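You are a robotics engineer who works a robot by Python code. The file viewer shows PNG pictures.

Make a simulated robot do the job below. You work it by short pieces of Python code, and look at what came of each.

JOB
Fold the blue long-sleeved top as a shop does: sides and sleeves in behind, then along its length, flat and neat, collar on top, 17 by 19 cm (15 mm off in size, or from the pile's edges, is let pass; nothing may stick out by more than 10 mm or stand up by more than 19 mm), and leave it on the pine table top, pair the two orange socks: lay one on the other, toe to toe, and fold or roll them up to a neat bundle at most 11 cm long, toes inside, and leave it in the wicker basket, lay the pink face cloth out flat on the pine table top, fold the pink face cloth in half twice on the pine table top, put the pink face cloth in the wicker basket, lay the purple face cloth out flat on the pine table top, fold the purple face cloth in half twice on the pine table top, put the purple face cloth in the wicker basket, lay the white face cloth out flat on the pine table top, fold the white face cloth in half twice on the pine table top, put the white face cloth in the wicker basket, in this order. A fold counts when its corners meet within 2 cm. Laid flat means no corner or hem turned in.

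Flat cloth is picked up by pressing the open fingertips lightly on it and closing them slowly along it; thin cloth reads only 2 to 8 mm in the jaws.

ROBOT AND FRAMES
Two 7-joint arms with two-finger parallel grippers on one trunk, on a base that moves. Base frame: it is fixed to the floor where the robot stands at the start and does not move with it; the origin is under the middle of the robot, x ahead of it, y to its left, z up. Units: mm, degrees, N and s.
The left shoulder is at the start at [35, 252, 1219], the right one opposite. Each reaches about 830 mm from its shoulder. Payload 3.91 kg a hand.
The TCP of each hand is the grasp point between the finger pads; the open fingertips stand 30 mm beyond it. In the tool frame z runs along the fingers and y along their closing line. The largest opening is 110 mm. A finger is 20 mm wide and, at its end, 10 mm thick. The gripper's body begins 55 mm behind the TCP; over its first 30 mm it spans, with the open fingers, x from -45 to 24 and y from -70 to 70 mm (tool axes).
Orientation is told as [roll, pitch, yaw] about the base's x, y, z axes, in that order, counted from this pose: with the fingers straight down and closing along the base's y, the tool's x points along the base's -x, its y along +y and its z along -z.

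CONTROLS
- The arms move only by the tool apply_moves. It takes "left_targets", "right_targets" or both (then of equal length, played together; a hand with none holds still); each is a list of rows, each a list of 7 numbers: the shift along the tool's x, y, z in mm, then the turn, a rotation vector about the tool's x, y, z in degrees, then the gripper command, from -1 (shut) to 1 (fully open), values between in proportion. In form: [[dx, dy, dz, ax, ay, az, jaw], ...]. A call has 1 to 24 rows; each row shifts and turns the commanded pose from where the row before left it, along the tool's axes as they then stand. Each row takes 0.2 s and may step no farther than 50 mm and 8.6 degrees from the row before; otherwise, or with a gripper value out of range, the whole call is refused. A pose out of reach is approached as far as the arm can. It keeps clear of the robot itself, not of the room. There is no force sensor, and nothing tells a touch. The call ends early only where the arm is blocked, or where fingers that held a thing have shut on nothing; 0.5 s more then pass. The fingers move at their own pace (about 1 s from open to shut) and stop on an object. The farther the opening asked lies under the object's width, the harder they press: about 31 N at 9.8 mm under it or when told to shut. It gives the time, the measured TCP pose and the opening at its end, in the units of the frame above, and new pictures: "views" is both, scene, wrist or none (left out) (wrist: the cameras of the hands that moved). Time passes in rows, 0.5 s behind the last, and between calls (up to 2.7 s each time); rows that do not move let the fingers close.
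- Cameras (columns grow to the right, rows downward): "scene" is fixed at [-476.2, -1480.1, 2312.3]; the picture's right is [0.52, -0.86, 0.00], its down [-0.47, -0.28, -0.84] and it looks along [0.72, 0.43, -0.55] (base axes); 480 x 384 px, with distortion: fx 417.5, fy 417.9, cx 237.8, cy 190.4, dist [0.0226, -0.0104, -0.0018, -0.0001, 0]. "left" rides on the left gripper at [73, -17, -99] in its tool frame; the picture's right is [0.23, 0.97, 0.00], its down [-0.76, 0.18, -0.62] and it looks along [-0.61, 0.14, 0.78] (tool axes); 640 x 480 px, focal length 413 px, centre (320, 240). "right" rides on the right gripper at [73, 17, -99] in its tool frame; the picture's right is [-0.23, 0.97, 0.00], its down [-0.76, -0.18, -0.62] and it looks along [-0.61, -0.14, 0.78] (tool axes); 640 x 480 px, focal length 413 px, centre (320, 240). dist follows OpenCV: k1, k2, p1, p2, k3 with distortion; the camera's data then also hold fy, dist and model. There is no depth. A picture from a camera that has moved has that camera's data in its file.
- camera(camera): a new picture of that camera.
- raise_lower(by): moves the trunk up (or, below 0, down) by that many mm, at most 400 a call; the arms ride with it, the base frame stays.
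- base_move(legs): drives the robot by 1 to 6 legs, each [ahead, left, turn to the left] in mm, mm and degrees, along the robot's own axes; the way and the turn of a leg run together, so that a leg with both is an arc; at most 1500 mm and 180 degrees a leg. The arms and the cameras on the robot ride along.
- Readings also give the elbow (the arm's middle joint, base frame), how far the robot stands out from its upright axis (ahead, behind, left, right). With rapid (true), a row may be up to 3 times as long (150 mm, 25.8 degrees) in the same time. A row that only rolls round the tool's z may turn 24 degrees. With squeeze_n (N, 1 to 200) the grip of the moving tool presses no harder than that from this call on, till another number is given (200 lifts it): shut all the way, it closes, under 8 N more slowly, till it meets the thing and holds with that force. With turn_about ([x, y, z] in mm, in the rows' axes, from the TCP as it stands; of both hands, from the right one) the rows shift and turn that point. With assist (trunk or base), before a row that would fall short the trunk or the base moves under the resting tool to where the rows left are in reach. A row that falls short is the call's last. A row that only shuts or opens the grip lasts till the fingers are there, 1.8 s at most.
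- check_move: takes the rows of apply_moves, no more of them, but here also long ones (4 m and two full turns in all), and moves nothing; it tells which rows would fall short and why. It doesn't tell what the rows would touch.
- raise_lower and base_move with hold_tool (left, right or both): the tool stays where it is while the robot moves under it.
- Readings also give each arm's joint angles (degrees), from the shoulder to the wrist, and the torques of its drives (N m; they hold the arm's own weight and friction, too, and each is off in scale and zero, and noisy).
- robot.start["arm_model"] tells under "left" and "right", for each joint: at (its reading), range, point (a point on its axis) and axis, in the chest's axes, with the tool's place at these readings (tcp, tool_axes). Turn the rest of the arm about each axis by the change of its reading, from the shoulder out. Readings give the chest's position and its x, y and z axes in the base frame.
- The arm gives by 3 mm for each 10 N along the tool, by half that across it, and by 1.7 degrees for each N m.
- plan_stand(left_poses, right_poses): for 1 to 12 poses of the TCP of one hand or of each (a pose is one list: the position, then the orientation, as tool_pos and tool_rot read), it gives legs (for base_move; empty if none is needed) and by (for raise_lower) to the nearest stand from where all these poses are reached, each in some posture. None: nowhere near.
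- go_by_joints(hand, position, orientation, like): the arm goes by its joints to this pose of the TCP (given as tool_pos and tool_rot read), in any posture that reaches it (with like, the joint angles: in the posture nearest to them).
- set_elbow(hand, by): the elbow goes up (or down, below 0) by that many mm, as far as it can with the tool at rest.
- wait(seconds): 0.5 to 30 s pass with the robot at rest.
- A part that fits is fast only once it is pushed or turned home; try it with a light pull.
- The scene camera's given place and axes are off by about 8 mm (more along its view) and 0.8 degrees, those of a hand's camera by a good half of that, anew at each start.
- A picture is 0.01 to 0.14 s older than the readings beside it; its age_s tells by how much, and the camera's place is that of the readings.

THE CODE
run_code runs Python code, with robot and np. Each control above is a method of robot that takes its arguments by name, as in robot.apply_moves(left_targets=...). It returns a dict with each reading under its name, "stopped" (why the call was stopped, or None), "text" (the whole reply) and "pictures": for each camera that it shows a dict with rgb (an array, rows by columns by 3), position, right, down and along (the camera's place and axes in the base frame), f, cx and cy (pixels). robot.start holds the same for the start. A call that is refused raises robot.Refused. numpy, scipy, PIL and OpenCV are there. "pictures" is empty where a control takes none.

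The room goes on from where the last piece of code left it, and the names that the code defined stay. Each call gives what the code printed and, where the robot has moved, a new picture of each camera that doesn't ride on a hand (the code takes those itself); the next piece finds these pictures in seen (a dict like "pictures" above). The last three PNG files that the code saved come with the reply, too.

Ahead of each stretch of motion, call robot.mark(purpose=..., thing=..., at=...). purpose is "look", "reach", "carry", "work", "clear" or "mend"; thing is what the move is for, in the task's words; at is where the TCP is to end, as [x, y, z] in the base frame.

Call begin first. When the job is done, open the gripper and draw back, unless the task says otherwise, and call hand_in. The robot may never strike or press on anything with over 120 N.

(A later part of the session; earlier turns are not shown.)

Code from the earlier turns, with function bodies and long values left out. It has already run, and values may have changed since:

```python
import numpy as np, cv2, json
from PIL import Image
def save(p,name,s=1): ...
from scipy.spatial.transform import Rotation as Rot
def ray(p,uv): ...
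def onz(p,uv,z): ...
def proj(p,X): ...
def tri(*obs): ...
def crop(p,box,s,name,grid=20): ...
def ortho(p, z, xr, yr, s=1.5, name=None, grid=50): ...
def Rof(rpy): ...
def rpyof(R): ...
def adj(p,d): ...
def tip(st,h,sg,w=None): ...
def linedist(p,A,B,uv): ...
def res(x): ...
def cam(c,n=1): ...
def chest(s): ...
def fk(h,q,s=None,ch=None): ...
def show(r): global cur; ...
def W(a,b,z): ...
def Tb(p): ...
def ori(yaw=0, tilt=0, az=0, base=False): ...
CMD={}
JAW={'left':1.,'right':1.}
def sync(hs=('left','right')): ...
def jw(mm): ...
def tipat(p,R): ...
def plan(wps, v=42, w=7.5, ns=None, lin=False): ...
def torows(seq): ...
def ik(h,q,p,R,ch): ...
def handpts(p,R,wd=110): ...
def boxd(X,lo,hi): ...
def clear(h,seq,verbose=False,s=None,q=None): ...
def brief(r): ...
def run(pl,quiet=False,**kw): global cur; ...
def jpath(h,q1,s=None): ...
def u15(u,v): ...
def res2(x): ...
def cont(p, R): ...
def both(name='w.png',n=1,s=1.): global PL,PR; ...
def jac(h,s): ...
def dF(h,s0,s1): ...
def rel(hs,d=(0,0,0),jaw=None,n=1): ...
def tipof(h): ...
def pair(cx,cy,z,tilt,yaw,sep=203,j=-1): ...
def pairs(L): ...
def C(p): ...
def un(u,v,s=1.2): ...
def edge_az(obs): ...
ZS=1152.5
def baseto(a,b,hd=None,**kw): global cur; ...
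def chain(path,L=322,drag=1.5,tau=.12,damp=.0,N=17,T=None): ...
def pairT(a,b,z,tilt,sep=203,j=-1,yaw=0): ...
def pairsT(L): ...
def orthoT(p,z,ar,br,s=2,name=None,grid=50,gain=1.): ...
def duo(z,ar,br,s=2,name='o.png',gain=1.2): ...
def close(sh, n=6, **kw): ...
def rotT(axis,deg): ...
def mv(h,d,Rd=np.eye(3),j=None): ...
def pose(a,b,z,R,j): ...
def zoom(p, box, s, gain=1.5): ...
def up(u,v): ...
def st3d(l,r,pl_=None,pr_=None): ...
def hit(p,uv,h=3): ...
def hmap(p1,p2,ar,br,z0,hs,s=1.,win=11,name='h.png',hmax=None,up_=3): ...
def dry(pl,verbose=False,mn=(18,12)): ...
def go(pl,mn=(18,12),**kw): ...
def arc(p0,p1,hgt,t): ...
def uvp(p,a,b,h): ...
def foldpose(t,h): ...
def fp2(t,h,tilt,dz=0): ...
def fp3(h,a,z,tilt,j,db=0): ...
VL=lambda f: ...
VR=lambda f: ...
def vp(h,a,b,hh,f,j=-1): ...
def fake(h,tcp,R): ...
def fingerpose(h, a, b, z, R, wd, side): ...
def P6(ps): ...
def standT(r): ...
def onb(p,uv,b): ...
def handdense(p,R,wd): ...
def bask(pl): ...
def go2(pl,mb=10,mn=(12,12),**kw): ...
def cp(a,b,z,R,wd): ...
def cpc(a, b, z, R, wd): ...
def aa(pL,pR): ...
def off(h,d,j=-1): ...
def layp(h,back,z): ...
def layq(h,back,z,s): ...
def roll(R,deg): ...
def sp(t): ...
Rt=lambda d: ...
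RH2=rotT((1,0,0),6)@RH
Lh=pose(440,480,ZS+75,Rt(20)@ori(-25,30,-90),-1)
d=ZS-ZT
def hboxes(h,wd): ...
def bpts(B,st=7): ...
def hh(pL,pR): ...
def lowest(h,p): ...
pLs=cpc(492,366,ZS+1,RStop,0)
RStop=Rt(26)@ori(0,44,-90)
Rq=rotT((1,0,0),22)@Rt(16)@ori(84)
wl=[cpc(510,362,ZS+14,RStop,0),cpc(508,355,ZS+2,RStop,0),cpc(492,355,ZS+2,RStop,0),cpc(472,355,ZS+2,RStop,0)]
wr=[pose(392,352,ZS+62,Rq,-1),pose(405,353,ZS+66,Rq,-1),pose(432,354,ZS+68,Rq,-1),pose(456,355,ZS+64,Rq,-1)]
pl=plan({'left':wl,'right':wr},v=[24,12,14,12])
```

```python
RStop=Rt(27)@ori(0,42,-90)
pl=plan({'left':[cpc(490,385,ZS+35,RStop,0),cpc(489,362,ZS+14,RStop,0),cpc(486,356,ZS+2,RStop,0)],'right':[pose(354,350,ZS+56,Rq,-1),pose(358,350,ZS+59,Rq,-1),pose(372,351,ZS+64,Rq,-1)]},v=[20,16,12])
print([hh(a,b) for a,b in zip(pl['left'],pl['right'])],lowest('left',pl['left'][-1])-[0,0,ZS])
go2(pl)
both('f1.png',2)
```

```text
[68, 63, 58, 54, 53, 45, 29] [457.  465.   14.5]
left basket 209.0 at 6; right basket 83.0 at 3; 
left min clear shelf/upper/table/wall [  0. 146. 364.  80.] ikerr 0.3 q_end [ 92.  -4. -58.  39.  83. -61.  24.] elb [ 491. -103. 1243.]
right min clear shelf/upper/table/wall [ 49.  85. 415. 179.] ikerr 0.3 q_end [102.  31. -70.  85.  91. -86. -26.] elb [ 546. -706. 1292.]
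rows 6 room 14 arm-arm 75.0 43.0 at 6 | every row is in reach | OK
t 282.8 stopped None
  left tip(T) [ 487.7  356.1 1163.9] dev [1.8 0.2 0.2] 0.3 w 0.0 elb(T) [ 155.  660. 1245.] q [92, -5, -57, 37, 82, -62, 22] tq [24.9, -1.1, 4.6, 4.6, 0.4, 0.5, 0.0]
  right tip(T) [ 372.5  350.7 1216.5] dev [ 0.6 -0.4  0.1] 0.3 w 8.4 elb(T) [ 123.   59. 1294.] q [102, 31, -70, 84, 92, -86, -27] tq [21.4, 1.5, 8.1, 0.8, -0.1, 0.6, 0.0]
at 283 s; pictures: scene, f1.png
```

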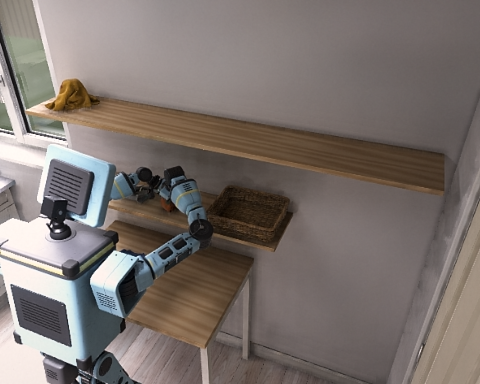

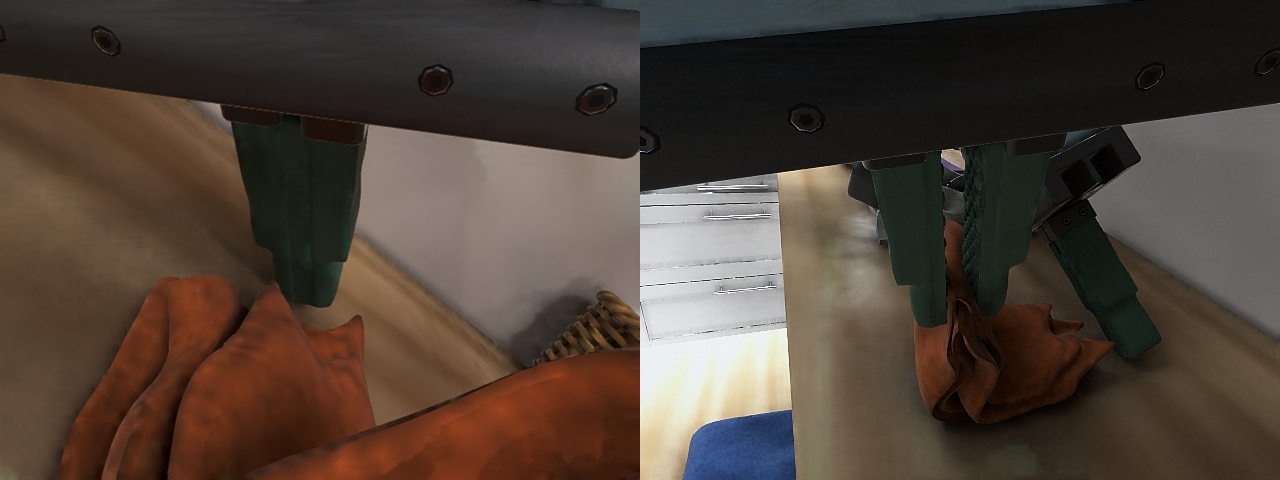

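```python
pl=plan({'left':[cpc(470,357,ZS+2,RStop,0),cpc(450,357,ZS+2,RStop,0)],'right':[pose(398,351,ZS+68,Rq,-1),pose(428,352,ZS+65,Rq,-1)]},v=[13,12])
print([hh(a,b) for a,b in zip(pl['left'],pl['right'])])
go2(pl,mn=(12,8))
both('f1.png',2)
```

```text
[29, 16, 12, 11, 9, 12]
left basket 209.0 at 0; right basket 88.0 at 0; 
left min clear shelf/upper/table/wall [  0. 189. 354.  84.] ikerr 0.3 q_end [ 88.   3. -60.  58.  78. -62.  36.] elb [ 486.  -64. 1220.]
right min clear shelf/upper/table/wall [ 57.  81. 418. 127.] ikerr 0.0 q_end [103.  24. -71.  67.  91. -85. -37.] elb [ 556. -665. 1301.]
rows 5 room 14 arm-arm 43.0 22.0 at 4 | every row is in reach | OK
t 284.4 stopped None
  left tip(T) [ 452.6  357.8 1164. ] dev [2.5 0.9 0.2] 0.3 w 0.0 elb(T) [ 159.  706. 1224.] q [90, 4, -62, 57, 80, -61, 36] tq [21.1, -2.2, 5.1, 4.3, 0.6, -0.1, 0.1]
  right tip(T) [ 429.   351.5 1217.2] dev [ 1.2 -0.5 -0.2] 0.4 w 8.4 elb(T) [ 140.  101. 1300.] q [103, 24, -70, 66, 91, -86, -38] tq [23.4, 1.2, 7.6, 1.4, -0.1, 0.5, 0.0]
at 284 s; pictures: scene, f1.png
```

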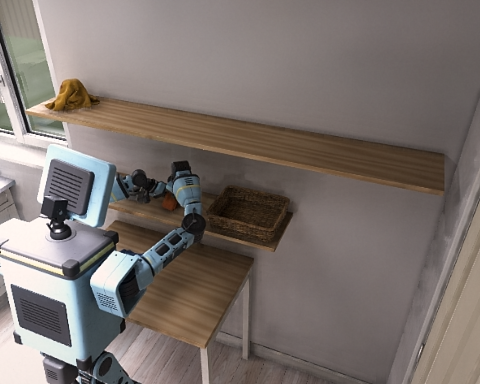

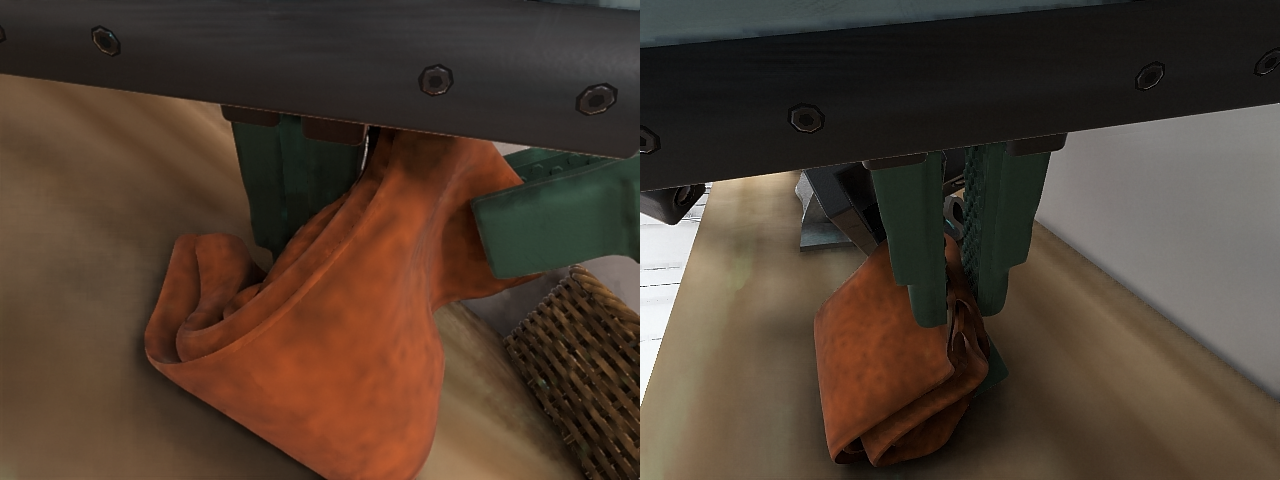

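```python
for h_ in(15,25):print(h_,'R',hit(PR,[(178,320),(190,460),(330,420)],d+h_).tolist(),'L',hit(PL,[(178,237),(230,237),(146,350)],d+h_-10).tolist())
Rq2=rotT((1,0,0),14)@Rt(16)@ori(84)
pl=plan({'left':[cpc(458,359,ZS+2,RStop,0),cpc(482,372,ZS+5,RStop,0),cpc(490,415,ZS+35,RStop,0)],
         'right':[pose(434,354,ZS+52,Rq,-1),pose(441,357,ZS+38,Rq,-1),pose(443,360,ZS+24,Rq2,-1)]},ns=[1,2,2])
print([hh(a,b) for a,b in zip(pl['left'],pl['right'])])
go2(pl,mn=(12,8))
both('f1.png',2)
```

```text
15 R [[389.1, 415.8], [384.7, 338.0], [437.3, 338.6]] L [[440.8, 405.3], [459.1, 388.4], [397.5, 403.5]]
25 R [[388.0, 402.5], [383.9, 330.6], [432.5, 331.2]] L [[424.5, 408.5], [440.0, 394.1], [387.8, 406.9]]
[12, 11, 11, 13, 19, 39]
left basket 210.0 at 0; right basket 80.0 at 3; 
left min clear shelf/upper/table/wall [  0. 156. 359.  80.] ikerr 0.0 q_end [ 94.   4. -57.  45.  86. -66.  24.] elb [ 488.  -56. 1253.]
right min clear shelf/upper/table/wall [ 18.  84. 414. 112.] ikerr 0.2 q_end [103.  19. -75.  62.  85. -86. -38.] elb [ 561. -635. 1295.]
rows 5 room 14 arm-arm 22.0 16.0 at 1 | every row is in reach | OK
t 286.5 stopped None
  left tip(T) [ 490.8  415.3 1196.3] dev [ 0.8  0.4 -0.4] 0.2 w 0.0 elb(T) [ 160.  709. 1252.] q [94, 4, -56, 45, 85, -66, 23] tq [24.5, -0.9, 5.3, 4.5, 0.3, 0.6, 0.1]
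  right tip(T) [ 443.4  360.  1176. ] dev [ 0.5 -0.1 -0.5] 0.4 w 8.4 elb(T) [ 148.  128. 1296.] q [103, 19, -76, 62, 86, -85, -39] tq [22.9, 0.7, 7.1, 1.3, -0.0, 0.4, 0.0]
at 287 s; pictures: scene, f1.png
```

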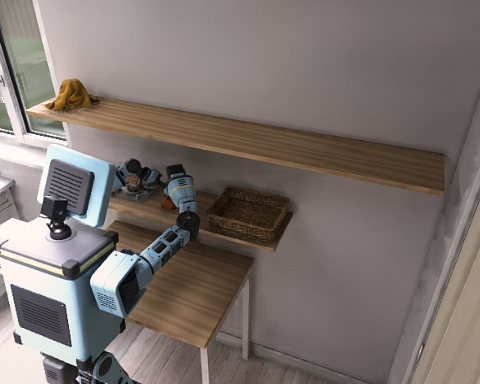

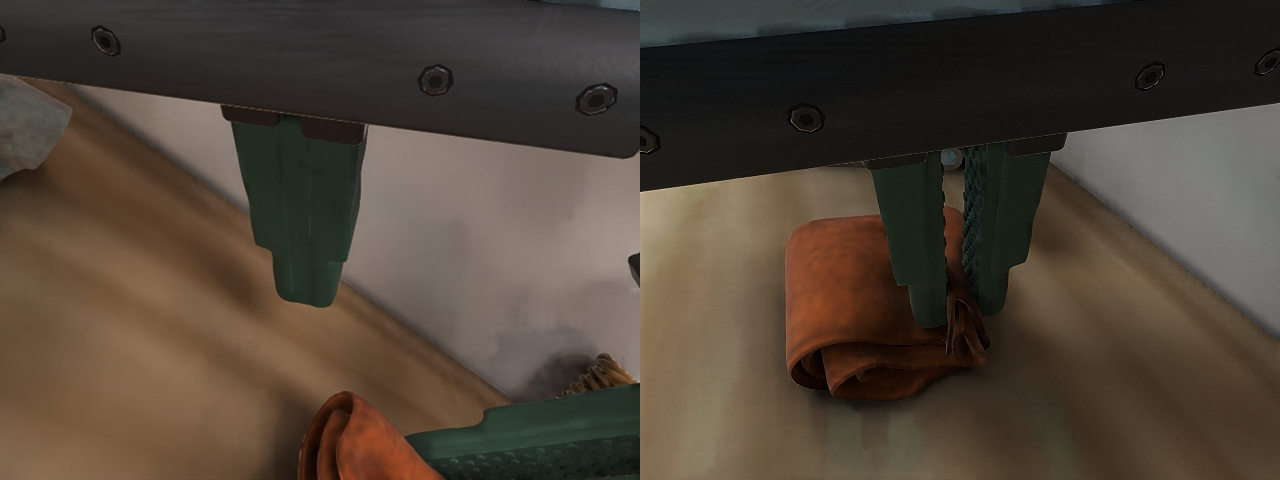

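```python
Rq3=rotT((1,0,0),6)@Rt(14)@ori(84)
Lh2=pose(425,505,ZS+80,Rt(16)@ori(-30,28,-90),-1)
pl=plan({'right':[pose(449,360,ZS+29,Rq2,jw(22)),pose(468,360,ZS+35,Rq2,jw(22)),pose(474,358,ZS+55,Rt(3)@Rq2,jw(22)),pose(430,350,ZS+85,Rq3,jw(22))],
         'left':[pose(470,450,ZS+62,Rt(22)@ori(-10,36,-90),-1),Lh2,Lh2,Lh2]},ns=[2,2,1,2])
robot.mark(purpose="work",thing="orange socks",at=[float(x) for x in pl['right'][-1][0]])
print([hh(a,b) for a,b in zip(pl['left'],pl['right'])])
go2(pl)
both('f1.png',2)
Image.fromarray(np.hstack([zoom(PL,(360,230,640,480),3),zoom(PR,(160,220,440,470),3)])).save('z.png')
```

```text
[39, 50, 63, 86, 94, 91, 85, 84]
right basket 97.0 at 0; left basket 268.0 at 0; 
left min clear shelf/upper/table/wall [ 33.  79. 386.  80.] ikerr 0.0 q_end [100.  16. -60.  63.  87. -87.  12.] elb [ 470.    9. 1284.]
right min clear shelf/upper/table/wall [ 18.  48. 418.  87.] ikerr 0.1 q_end [111.  14. -78.  55.  87. -96. -42.] elb [ 554. -608. 1341.]
rows 7 room 48 arm-arm 40.0 55.0 at 0 | every row is in reach | OK
Traceback (most recent call last):
  File "code167", line 7, in <module>
    go2(pl)
    ~~~^^^^
  File "code130", line 19, in go2
    return go(pl,mn=mn,**kw)
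  File "code55", line 26, in go
    return run(pl,**kw)
  File "code12", line 96, in run
    r=robot.apply_moves(**{h+'_targets':torows(pl[h][i0:i1+1]) for h in pl},**kw);cur=r
Refused: row 3 steps farther than a row can; nothing moved
at 287 s; pictures: scene
```

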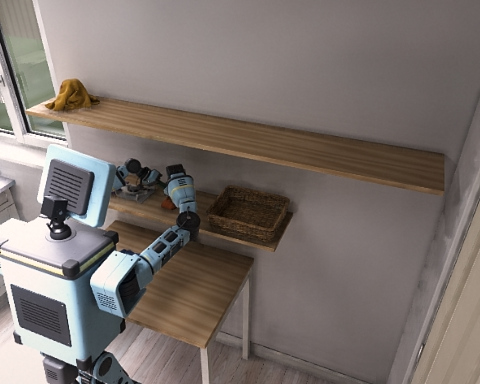

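```python
La=pose(472,445,ZS+58,Rt(24)@ori(-9,38,-90),-1);Lb=pose(452,475,ZS+70,Rt(20)@ori(-18,33,-90),-1);Lc=pose(443,486,ZS+74,Rt(18)@ori(-22,31,-90),-1)
pl=plan({'right':[pose(449,360,ZS+29,Rq2,jw(22)),pose(468,360,ZS+35,Rq2,jw(22)),pose(474,358,ZS+55,Rt(3)@Rq2,jw(22)),pose(430,350,ZS+85,Rq3,jw(22))],
         'left':[La,Lb,Lc,Lh2]},ns=[2,2,1,2])
go2(pl)
both('f1.png',2)
Image.fromarray(np.hstack([zoom(PL,(360,230,640,480),3),zoom(PR,(160,220,440,470),3)])).save('z.png')
```

```text
right basket 97.0 at 0; left basket 268.0 at 0; 
left min clear shelf/upper/table/wall [ 33.  79. 386.  80.] ikerr 0.3 q_end [100.  16. -60.  63.  87. -87.  12.] elb [ 470.   10. 1284.]
right min clear shelf/upper/table/wall [ 18.  48. 418.  87.] ikerr 0.1 q_end [111.  14. -78.  55.  87. -96. -42.] elb [ 554. -608. 1341.]
rows 7 room 48 arm-arm 40.0 56.0 at 0 | every row is in reach | OK
t 289.1 stopped None
  left tip(T) [ 425.2  504.8 1233. ] dev [ 0.2 -0.3  0.5] 0.1 w 0.0 elb(T) [ 152.  779. 1286.] q [100, 16, -61, 62, 87, -86, 12] tq [23.0, -0.2, 6.6, 3.0, 0.1, 0.5, 0.1]
  right tip(T) [ 430.2  348.9 1238.3] dev [ 0.2 -1.2  0.8] 0.2 w 22.2 elb(T) [ 145.  155. 1339.] q [110, 14, -76, 55, 86, -97, -42] tq [23.7, 1.4, 6.2, 1.0, -0.1, 0.2, -0.0]
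at 289 s; pictures: scene, f1.png, z.png
```

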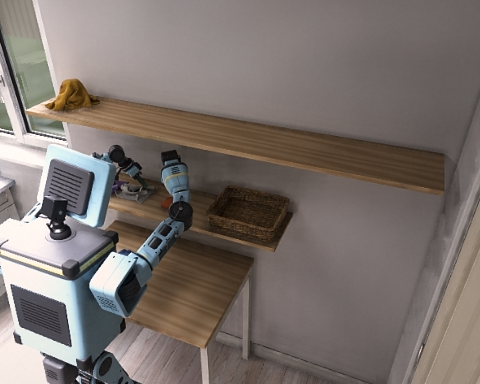

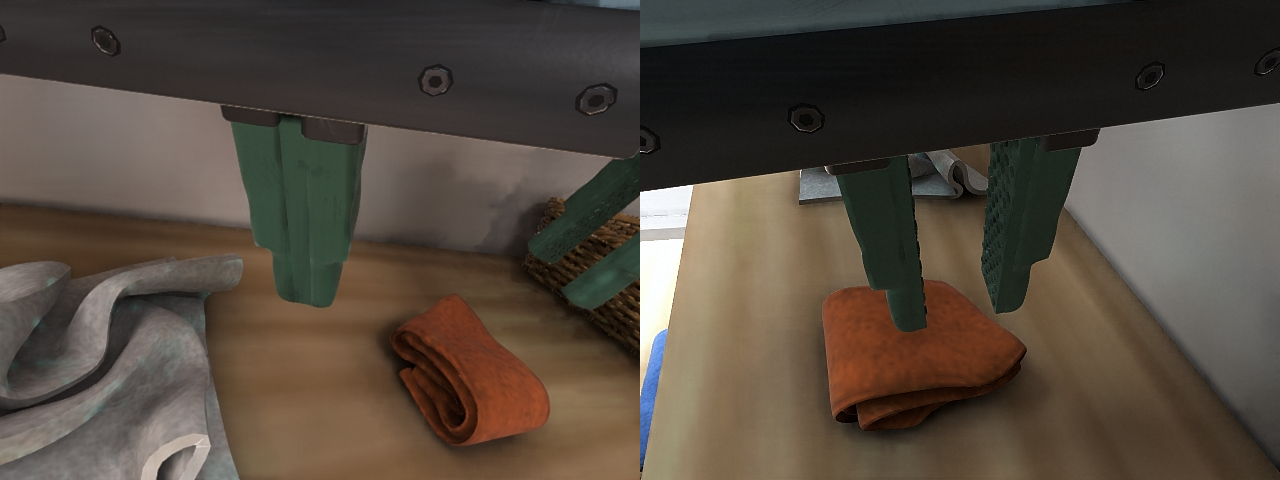

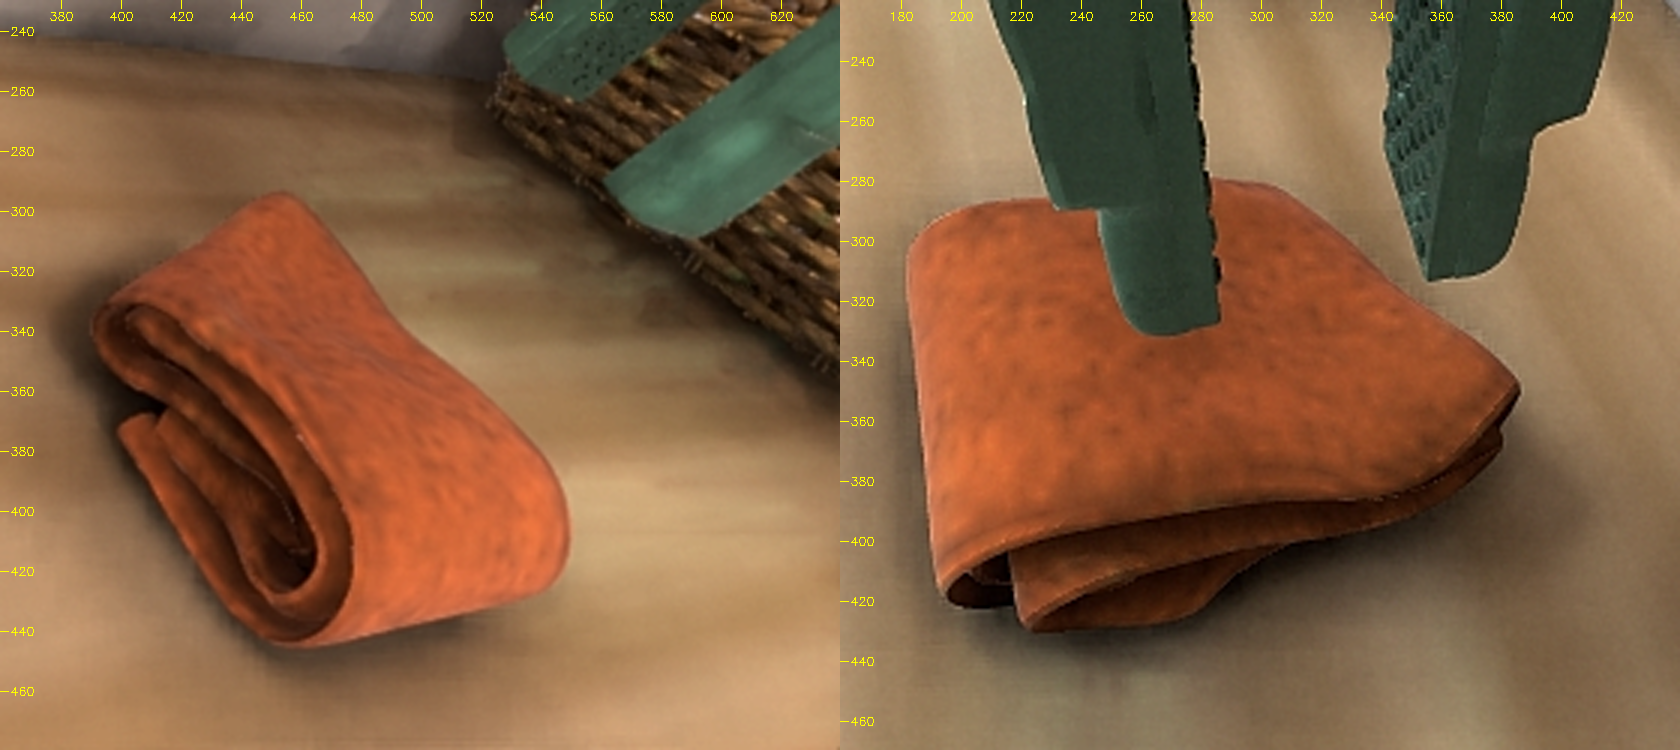

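```python
pp=[]
for l,r in(((455,294),(386,349)),((395,330),(300,281)),((472,425),(183,300)),((547,412),(190,405)),((470,385),(215,287))):
    X,e=st3d(l,r);X[2]-=d;pp.append(X);print(X.round(1),e)
print(np.linalg.norm(pp[0]-pp[2]),np.linalg.norm(pp[0]-pp[3]))
duo(ZS+25,(350,540),(280,450),3)
```

```text
[475.9 347.9  39.5] 0.7
[456.4 408.9  24.9] 0.4
[391.7 406.7  24.8] 0.2
[388.2 349.2  27.4] 0.0
[406.1 402.3  36.2] 0.8
103.74569870601866 88.54032979382897
at 289 s; pictures: o.png
```

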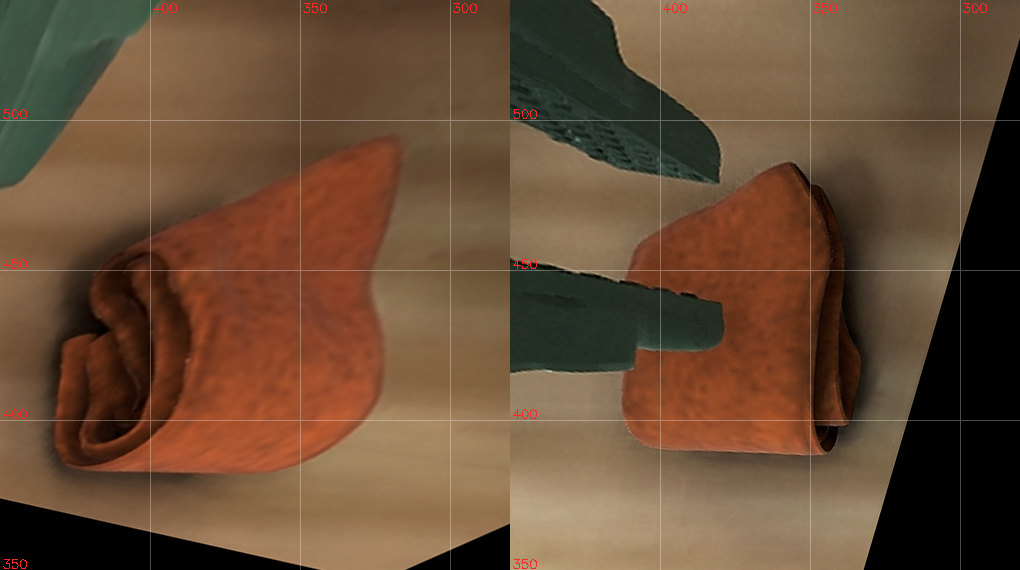

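```python
RB=ori(0,12,0)
Lw=pose(330,650,ZS+105,ori(-20,25,-20),jw(30))
pl=plan({'right':[pose(424,368,ZS+70,ori(15,12,15),jw(85)),cpc(420,373,ZS+42,RB,92),cpc(420,373,ZS+1.5,RB,92)],'left':[Lw]*3},v=[42,24,16],w=8.2)
robot.mark(purpose="reach",thing="orange socks",at=[float(x) for x in pl['right'][-1][0]])
print([hh(a,b) for a,b in zip(pl['left'],pl['right'])])
go2(pl)
both('f0.png',2)
```

```text
[84, 96, 104, 117, 131, 146, 160, 170, 170, 161, 149, 148, 151, 155]
right basket 142.0 at 0; left basket 347.0 at 0; 
left min clear shelf/upper/table/wall [ 72.  52. 413. 123.] ikerr 0.3 q_end [ 104.   40.  -63.   99.   84. -100.   37.] elb [ 395.  126. 1301.]
right min clear shelf/upper/table/wall [  1.  48. 419. 113.] ikerr 0.2 q_end [104.  12. -79.  60.  80. -95.  47.] elb [ 562. -594. 1300.]
rows 13 room 48 arm-arm 89.0 100.0 at 0 | every row is in reach | OK
t 292.8 stopped None
  left tip(T) [ 331.8  650.1 1257. ] dev [ 1.8  0.2 -0.5] 0.3 w 31.2 elb(T) [  97.  904. 1299.] q [103, 40, -62, 98, 83, -100, 37] tq [19.2, -1.6, 7.4, 0.5, -0.3, 0.3, 0.1]
  right tip(T) [ 420.   371.6 1155.7] dev [-0.  -1.3 -0.3] 0.2 w 90.3 elb(T) [ 155.  166. 1302.] q [104, 12, -80, 61, 81, -95, 47] tq [23.8, 1.6, 7.2, 1.1, -0.2, 0.2, -0.0]
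at 293 s; pictures: scene, f0.png
```

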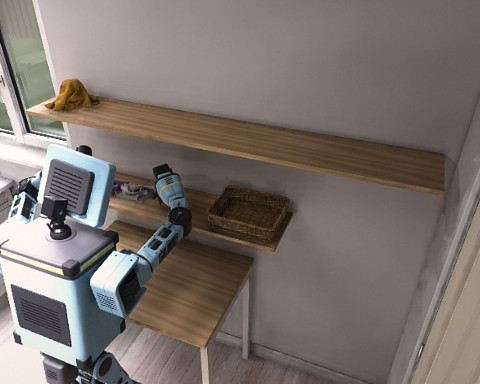

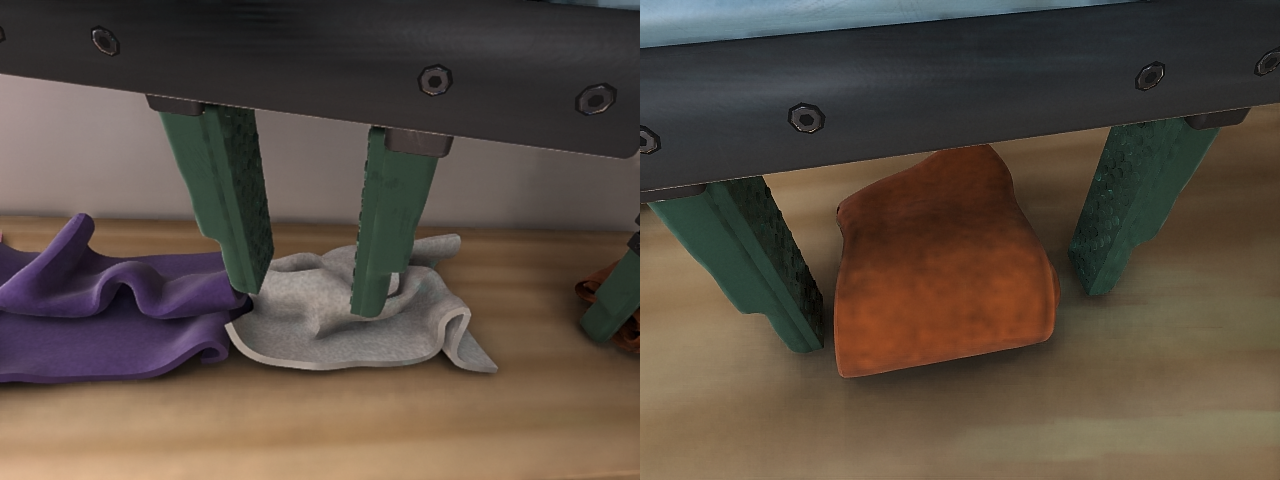

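```python
run(plan({'right':[mv('right',(0,1.5,0),j=jw(40))]*2},ns=[5,1],lin=True))
both('f0.png',2)
robot.mark(purpose="carry",thing="orange socks",at=[float(x) for x in pose(425,48,ZS+16,RB,0)[0]])
run(plan({'right':[mv('right',(0,-4,25))]},ns=[2]))
both('f1.png',2)
```

```text
t 299.4 stopped None
  left tip(T) [ 331.7  650.1 1257.1] dev [ 1.7  0.2 -0.4] 0.3 w 31.2 elb(T) [  97.  904. 1299.] q [103, 40, -62, 98, 83, -100, 37] tq [19.0, -1.2, 7.5, 0.4, -0.3, 0.3, 0.1]
  right tip(T) [ 420.5  373.2 1155.5] dev [ 0.5 -1.3 -0.5] 0.3 w 40.5 elb(T) [ 155.  167. 1302.] q [104, 12, -80, 60, 81, -95, 47] tq [23.5, 1.3, 6.9, 1.0, -0.1, 0.2, -0.0]
t 300.3 stopped None
  left tip(T) [ 332.   650.2 1256.6] dev [ 2.   0.3 -0.9] 0.3 w 31.2 elb(T) [  97.  904. 1299.] q [103, 40, -63, 98, 83, -100, 37] tq [19.6, -1.5, 7.5, 0.7, -0.2, 0.2, 0.1]
  right tip(T) [ 420.7  369.3 1180.6] dev [ 0.7 -1.2 -0.4] 0.2 w 40.5 elb(T) [ 152.  170. 1318.] q [107, 12, -80, 58, 83, -96, 46] tq [24.0, 1.2, 7.4, 0.7, -0.2, 0.1, 0.1]
at 300 s; pictures: scene, f0.png, f1.png
```

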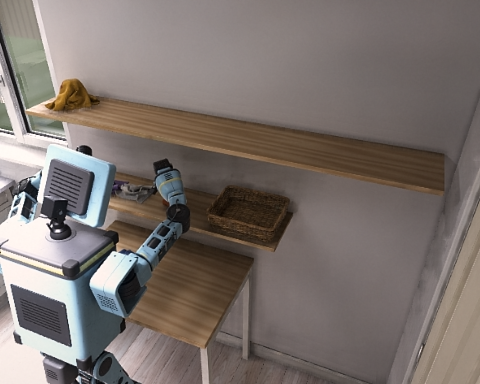

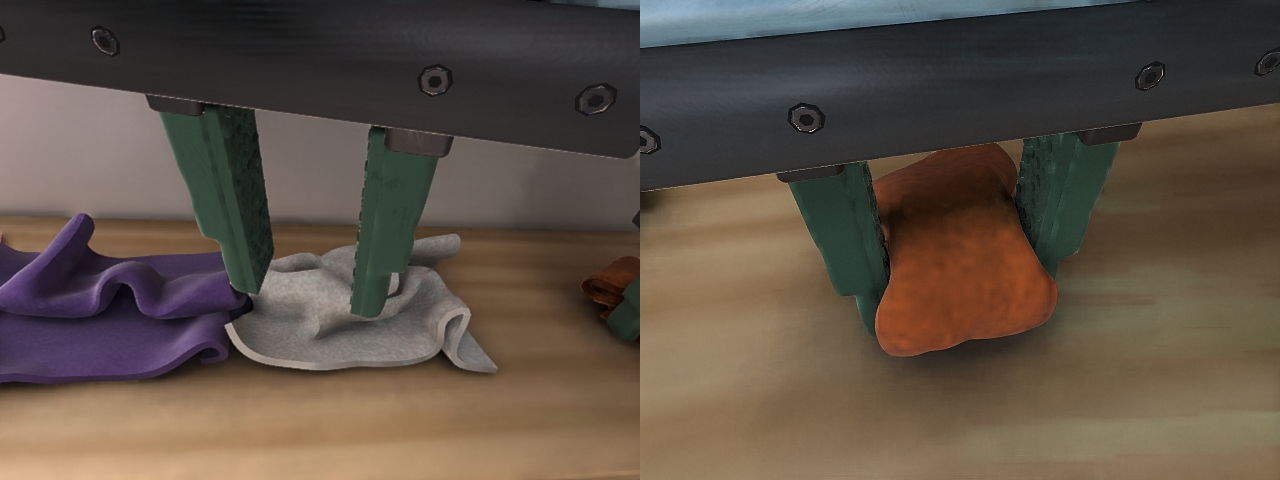

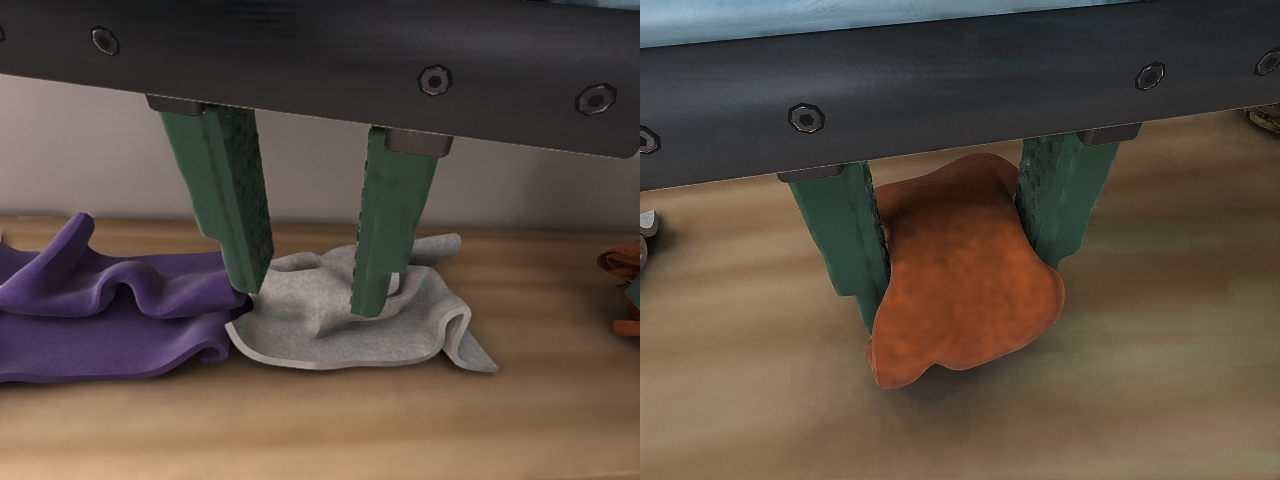

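```python
both('f1.png',4)
S=cam('scene',4);crop(S,(140,175,200,220),10,'s.png')
Image.fromarray(np.hstack([zoom(PL,(540,220,640,380),5,2.0),zoom(PR,(210,240,440,400),5,2.0)])).save('z.png')
```

```text
at 300 s; pictures: f1.png, s.png, z.png
```

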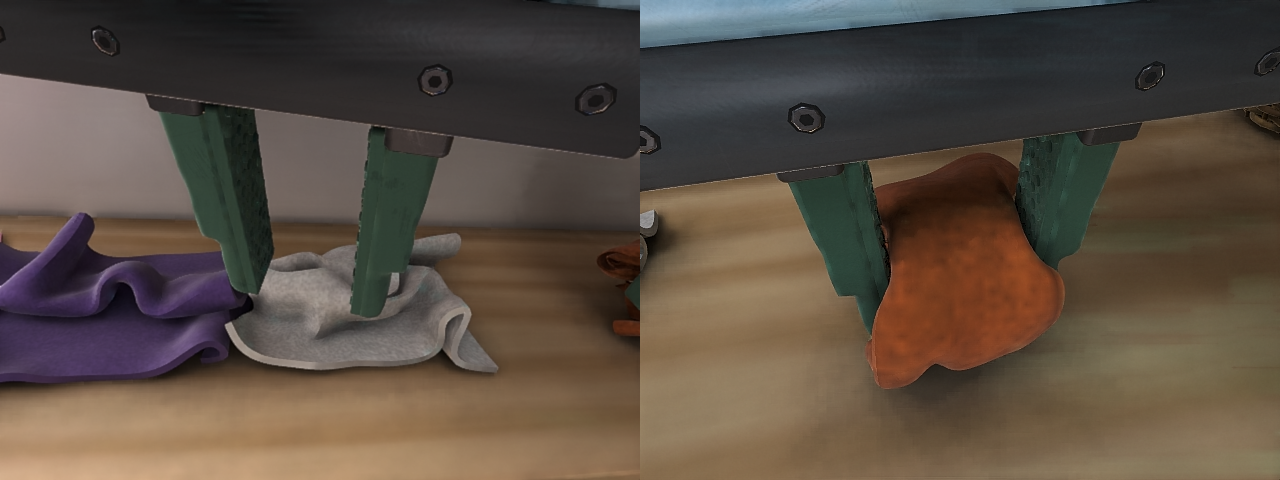

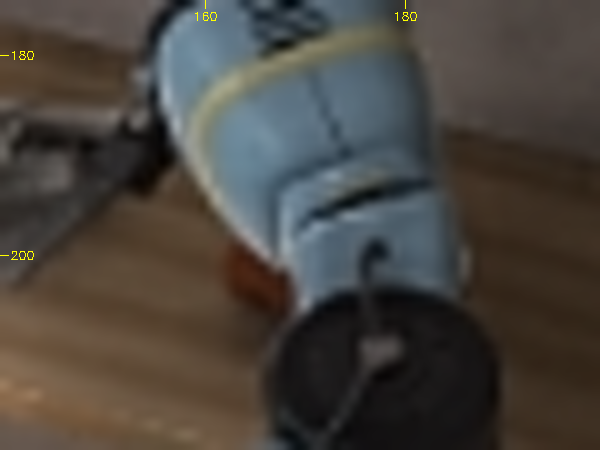

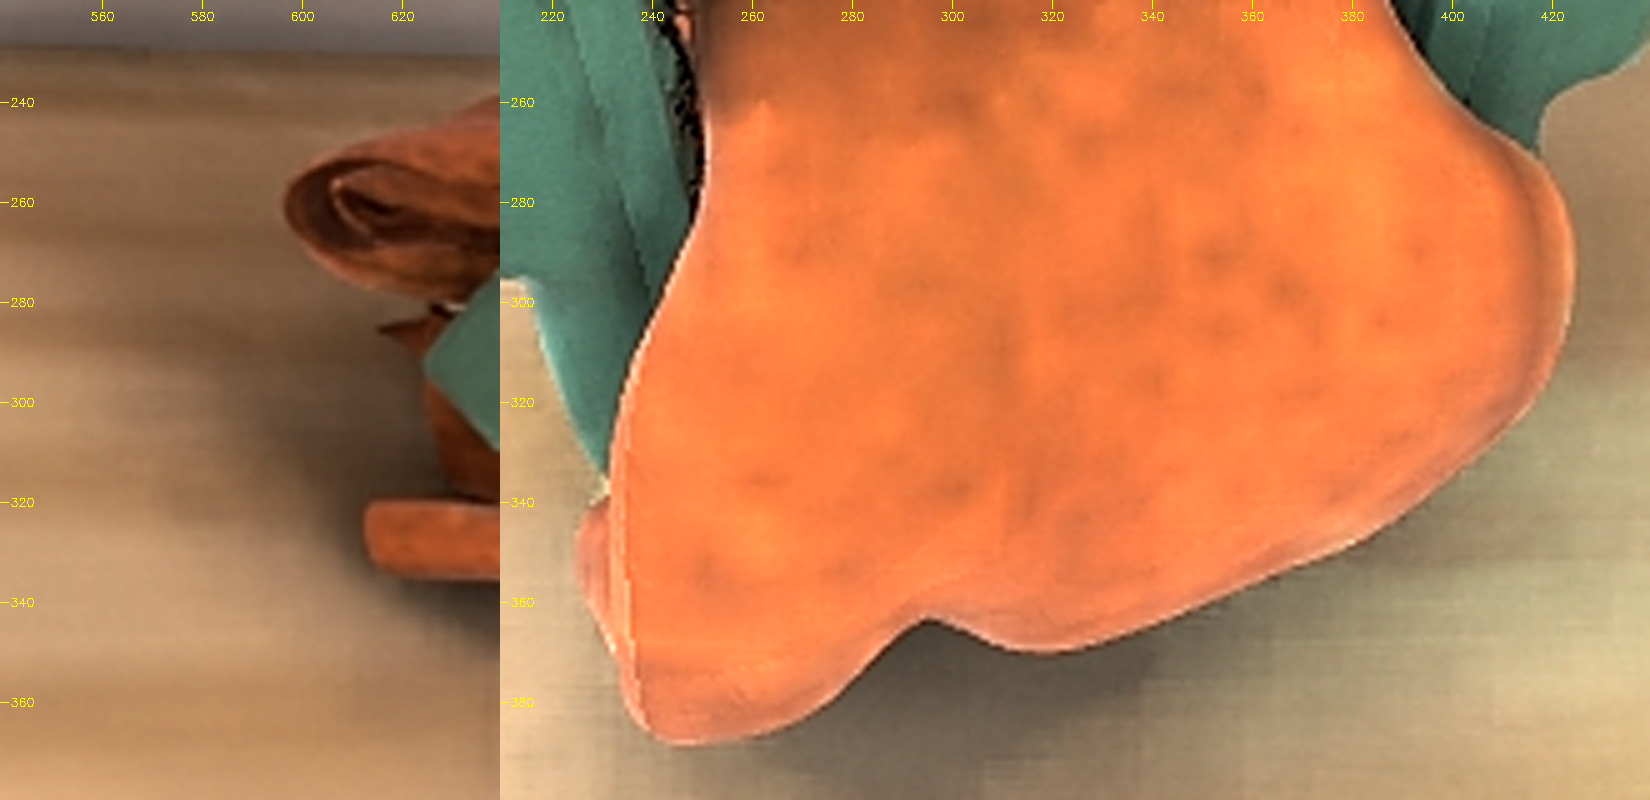

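```python
j4=jw(40)
pl=plan({'right':[pose(412,350,ZS+80,ori(0,22,0),j4),pose(402,260,ZS+140,ori(0,35,0),j4),pose(405,140,ZS+148,ori(0,36,0),j4),pose(435,58,ZS+132,ori(0,34,0),j4),pose(462,48,ZS+85,ori(0,24,0),j4)],
         'left':[pose(330,650,ZS+105,ori(-28,25,-28),jw(30))]+[pose(330,650,ZS+105,ori(-38,25,-38),jw(30))]*4},v=[26,36,40,34,24])
go2(pl)
both('f1.png',3)
S=cam('scene',4);crop(S,(190,160,290,240),8,'s.png')
Image.fromarray(zoom(PL,(380,100,640,300),4,1.8)).save('z.png')
```

```text
right basket 42.0 at 14; left basket 457.0 at 0; 
left min clear shelf/upper/table/wall [100.  50. 418. 226.] ikerr 0.3 q_end [101.  41. -60.  96.  89. -98.  17.] elb [ 393.  131. 1291.]
right min clear shelf/upper/table/wall [ 26.  22. 424. 132.] ikerr 0.0 q_end [110.  41. -78.  54.  80. -89.  12.] elb [ 519. -758. 1324.]
rows 14 room 22 arm-arm 155.0 156.0 at 0 | every row is in reach | OK
t 303.6 stopped None
  left tip(T) [ 331.   650.1 1257.5] dev [ 0.9  0.2 -0.1] 0.3 w 31.2 elb(T) [  92.  911. 1292.] q [102, 41, -61, 96, 89, -98, 17] tq [18.4, -0.7, 6.9, 0.4, -0.1, 0.5, 0.0]
  right tip(T) [ 463.2   46.6 1236.9] dev [ 1.3 -1.3 -0.6] 0.1 w 40.5 elb(T) [  89.   13. 1325.] q [111, 41, -78, 53, 81, -89, 12] tq [20.9, -1.3, 6.3, 1.6, -0.2, 0.4, 0.0]
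at 304 s; pictures: scene, f1.png, s.png, z.png
```

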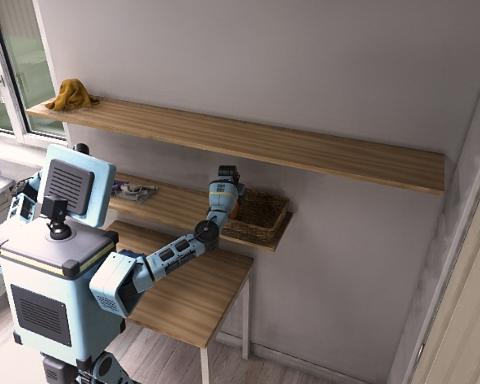

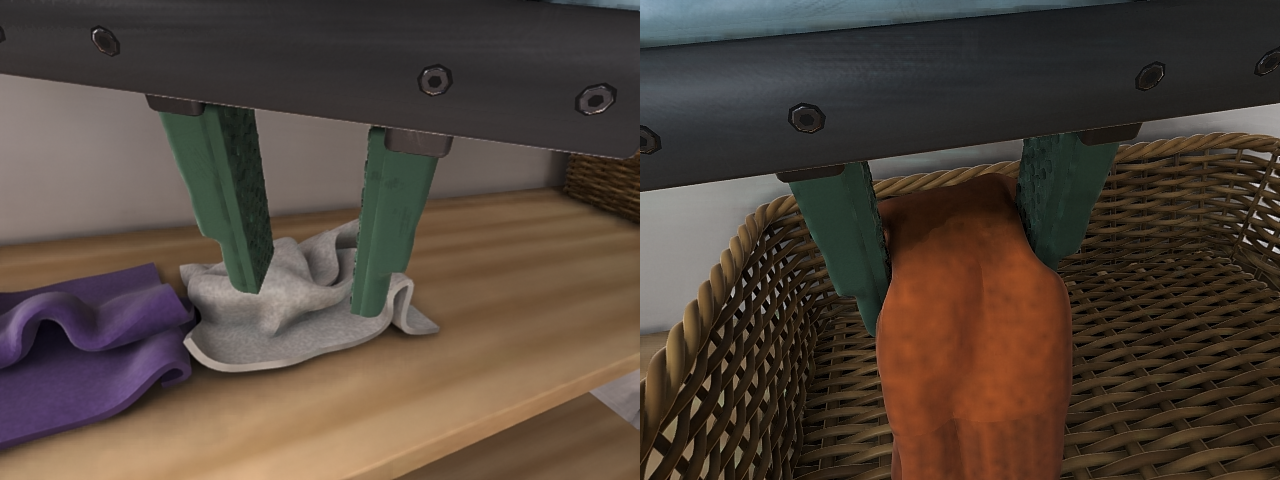

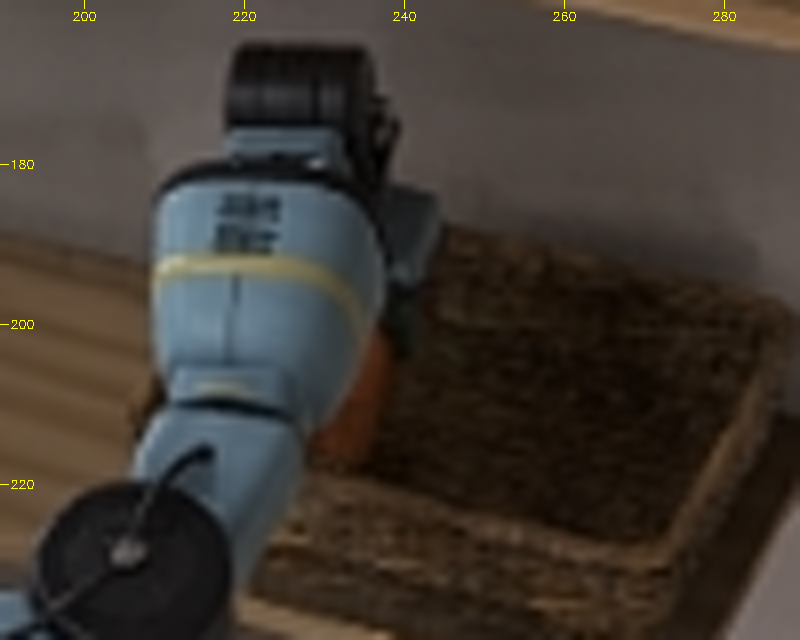

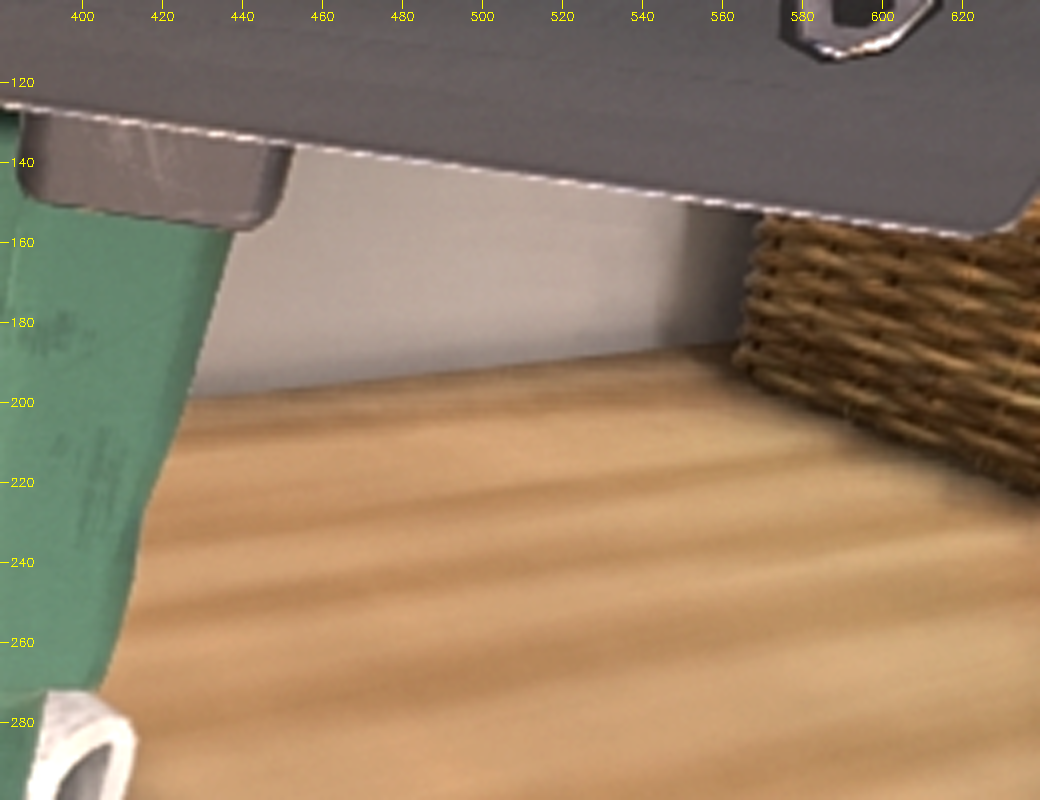

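```python
q=C(PR)
def atdepth(p,uv,dep):
    q=C(p);v=ray(q,up(*uv))[0];return Tb(np.array(q['position'])+v*dep/(v@q['along']))-[0,0,ZS]
for uv,wpx,wmm in(((338,420),178,55),((338,478),168,51),((335,320),192,58),((320,215),135,42)):
    print(uv,atdepth(PR,uv,413*wmm/wpx).round())
print('cam',Tb(np.array(q['position']))-[0,0,ZS])
for uv in((233,217.5),(236.5,214),(238,205),(241,203)): print(uv,onb(S,uv,22)-[0,0,ZS])
Image.fromarray(zoom(PR,(160,160,640,480),2.5,1.8)).save('z.png')
for h_ in (4,8,12):print(h_,hit(PR,[(168,335),(470,260),(570,248),(620,290),(140,450)],d+h_).tolist())
```

```text
(338, 420) [429.  48.  62.]
(338, 478) [420.  51.  48.]
(335, 320) [441.  44.  91.]
(320, 215) [459.  43. 117.]
cam [343.82  61.86 171.31]
(233, 217.5) [372.   22.   61.5]
(236.5, 214) [413.   22.   53.5]
(238, 205) [430.   22.   91.5]
(241, 203) [467.   22.   79.5]
4 [[562.9, 129.7], [581.9, -86.5], [573.1, -162.4], [519.2, -153.8], [482.4, 132.8]]
8 [[557.6, 128.1], [576.2, -83.0], [567.6, -157.0], [515.1, -148.7], [479.1, 131.1]]
12 [[552.4, 126.5], [570.5, -79.4], [562.1, -151.7], [510.9, -143.5], [475.8, 129.4]]
at 304 s; pictures: z.png
```

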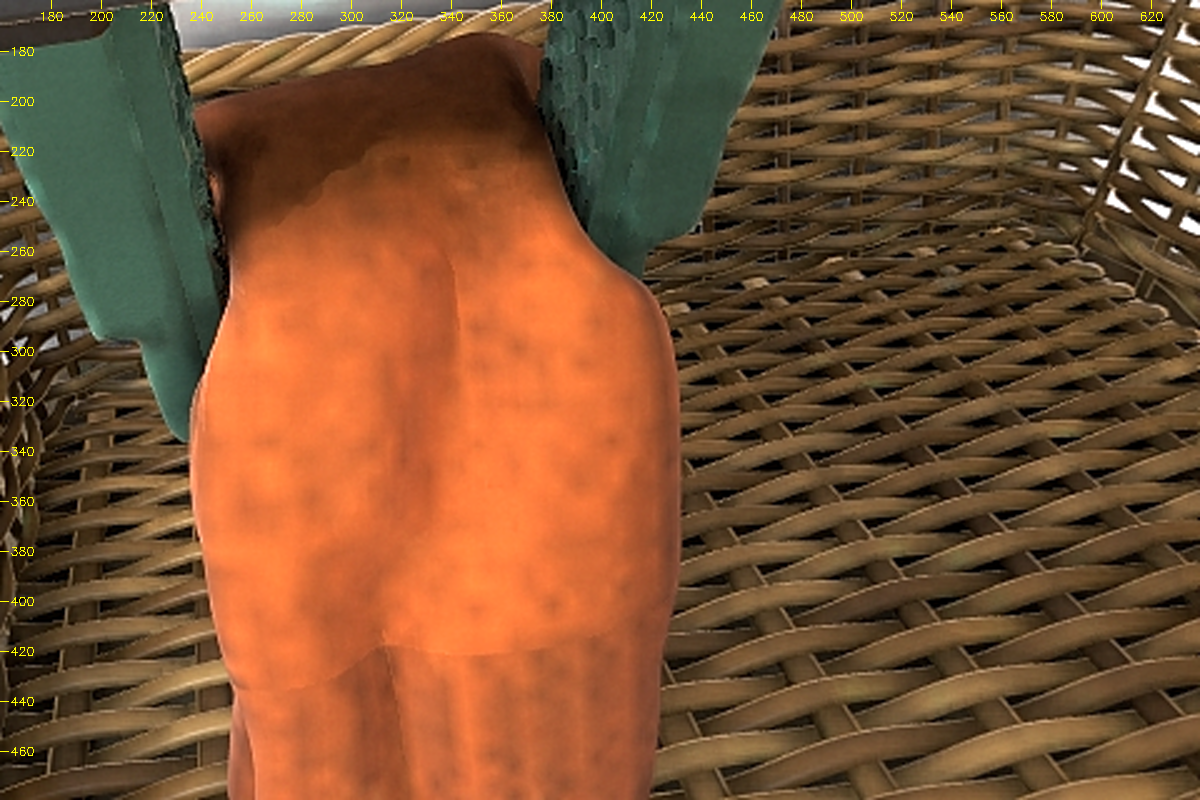

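```python
def spin(h,deg,n):
    p,R=CMD[h];return [(p,R@Rot.from_euler('z',deg*i/n,degrees=True).as_matrix(),JAW[h]) for i in range(n+1)]
pl={'right':spin('right',-158,8)}
robot.mark(purpose="mend",thing="orange socks",at=[float(x) for x in pose(515,42,ZS+16,ori(160,22,-20),0)[0]])
bask(pl)
if dry(pl): run(pl)
both('f1.png',2)
S=cam('scene',4);crop(S,(190,160,290,240),8,'s.png')
```

```text
right basket 40.0 at 1; 
right min clear shelf/upper/table/wall [ 72.  60. 426. 100.] ikerr 0.0 q_end [ 113.   41.  -83.   54.   84.  -87. -145.] elb [ 517. -760. 1331.]
rows 8 room 60 arm-arm 384.0 384.0 at 0 | every row is in reach | OK
t 306.4 stopped None
  left tip(T) [ 331.   650.2 1257. ] dev [ 0.9  0.3 -0.6] 0.3 w 31.2 elb(T) [  92.  911. 1292.] q [102, 41, -61, 96, 89, -97, 17] tq [19.1, -1.2, 7.3, 0.8, -0.1, 0.4, 0.1]
  right tip(T) [ 463.    47.8 1237.4] dev [ 1.  -0.3 -0.1] 0.3 w 40.2 elb(T) [  88.   12. 1328.] q [112, 41, -81, 53, 82, -88, -146] tq [21.6, -1.2, 6.4, 1.1, -0.3, 0.5, -0.1]
at 306 s; pictures: scene, f1.png, s.png
```

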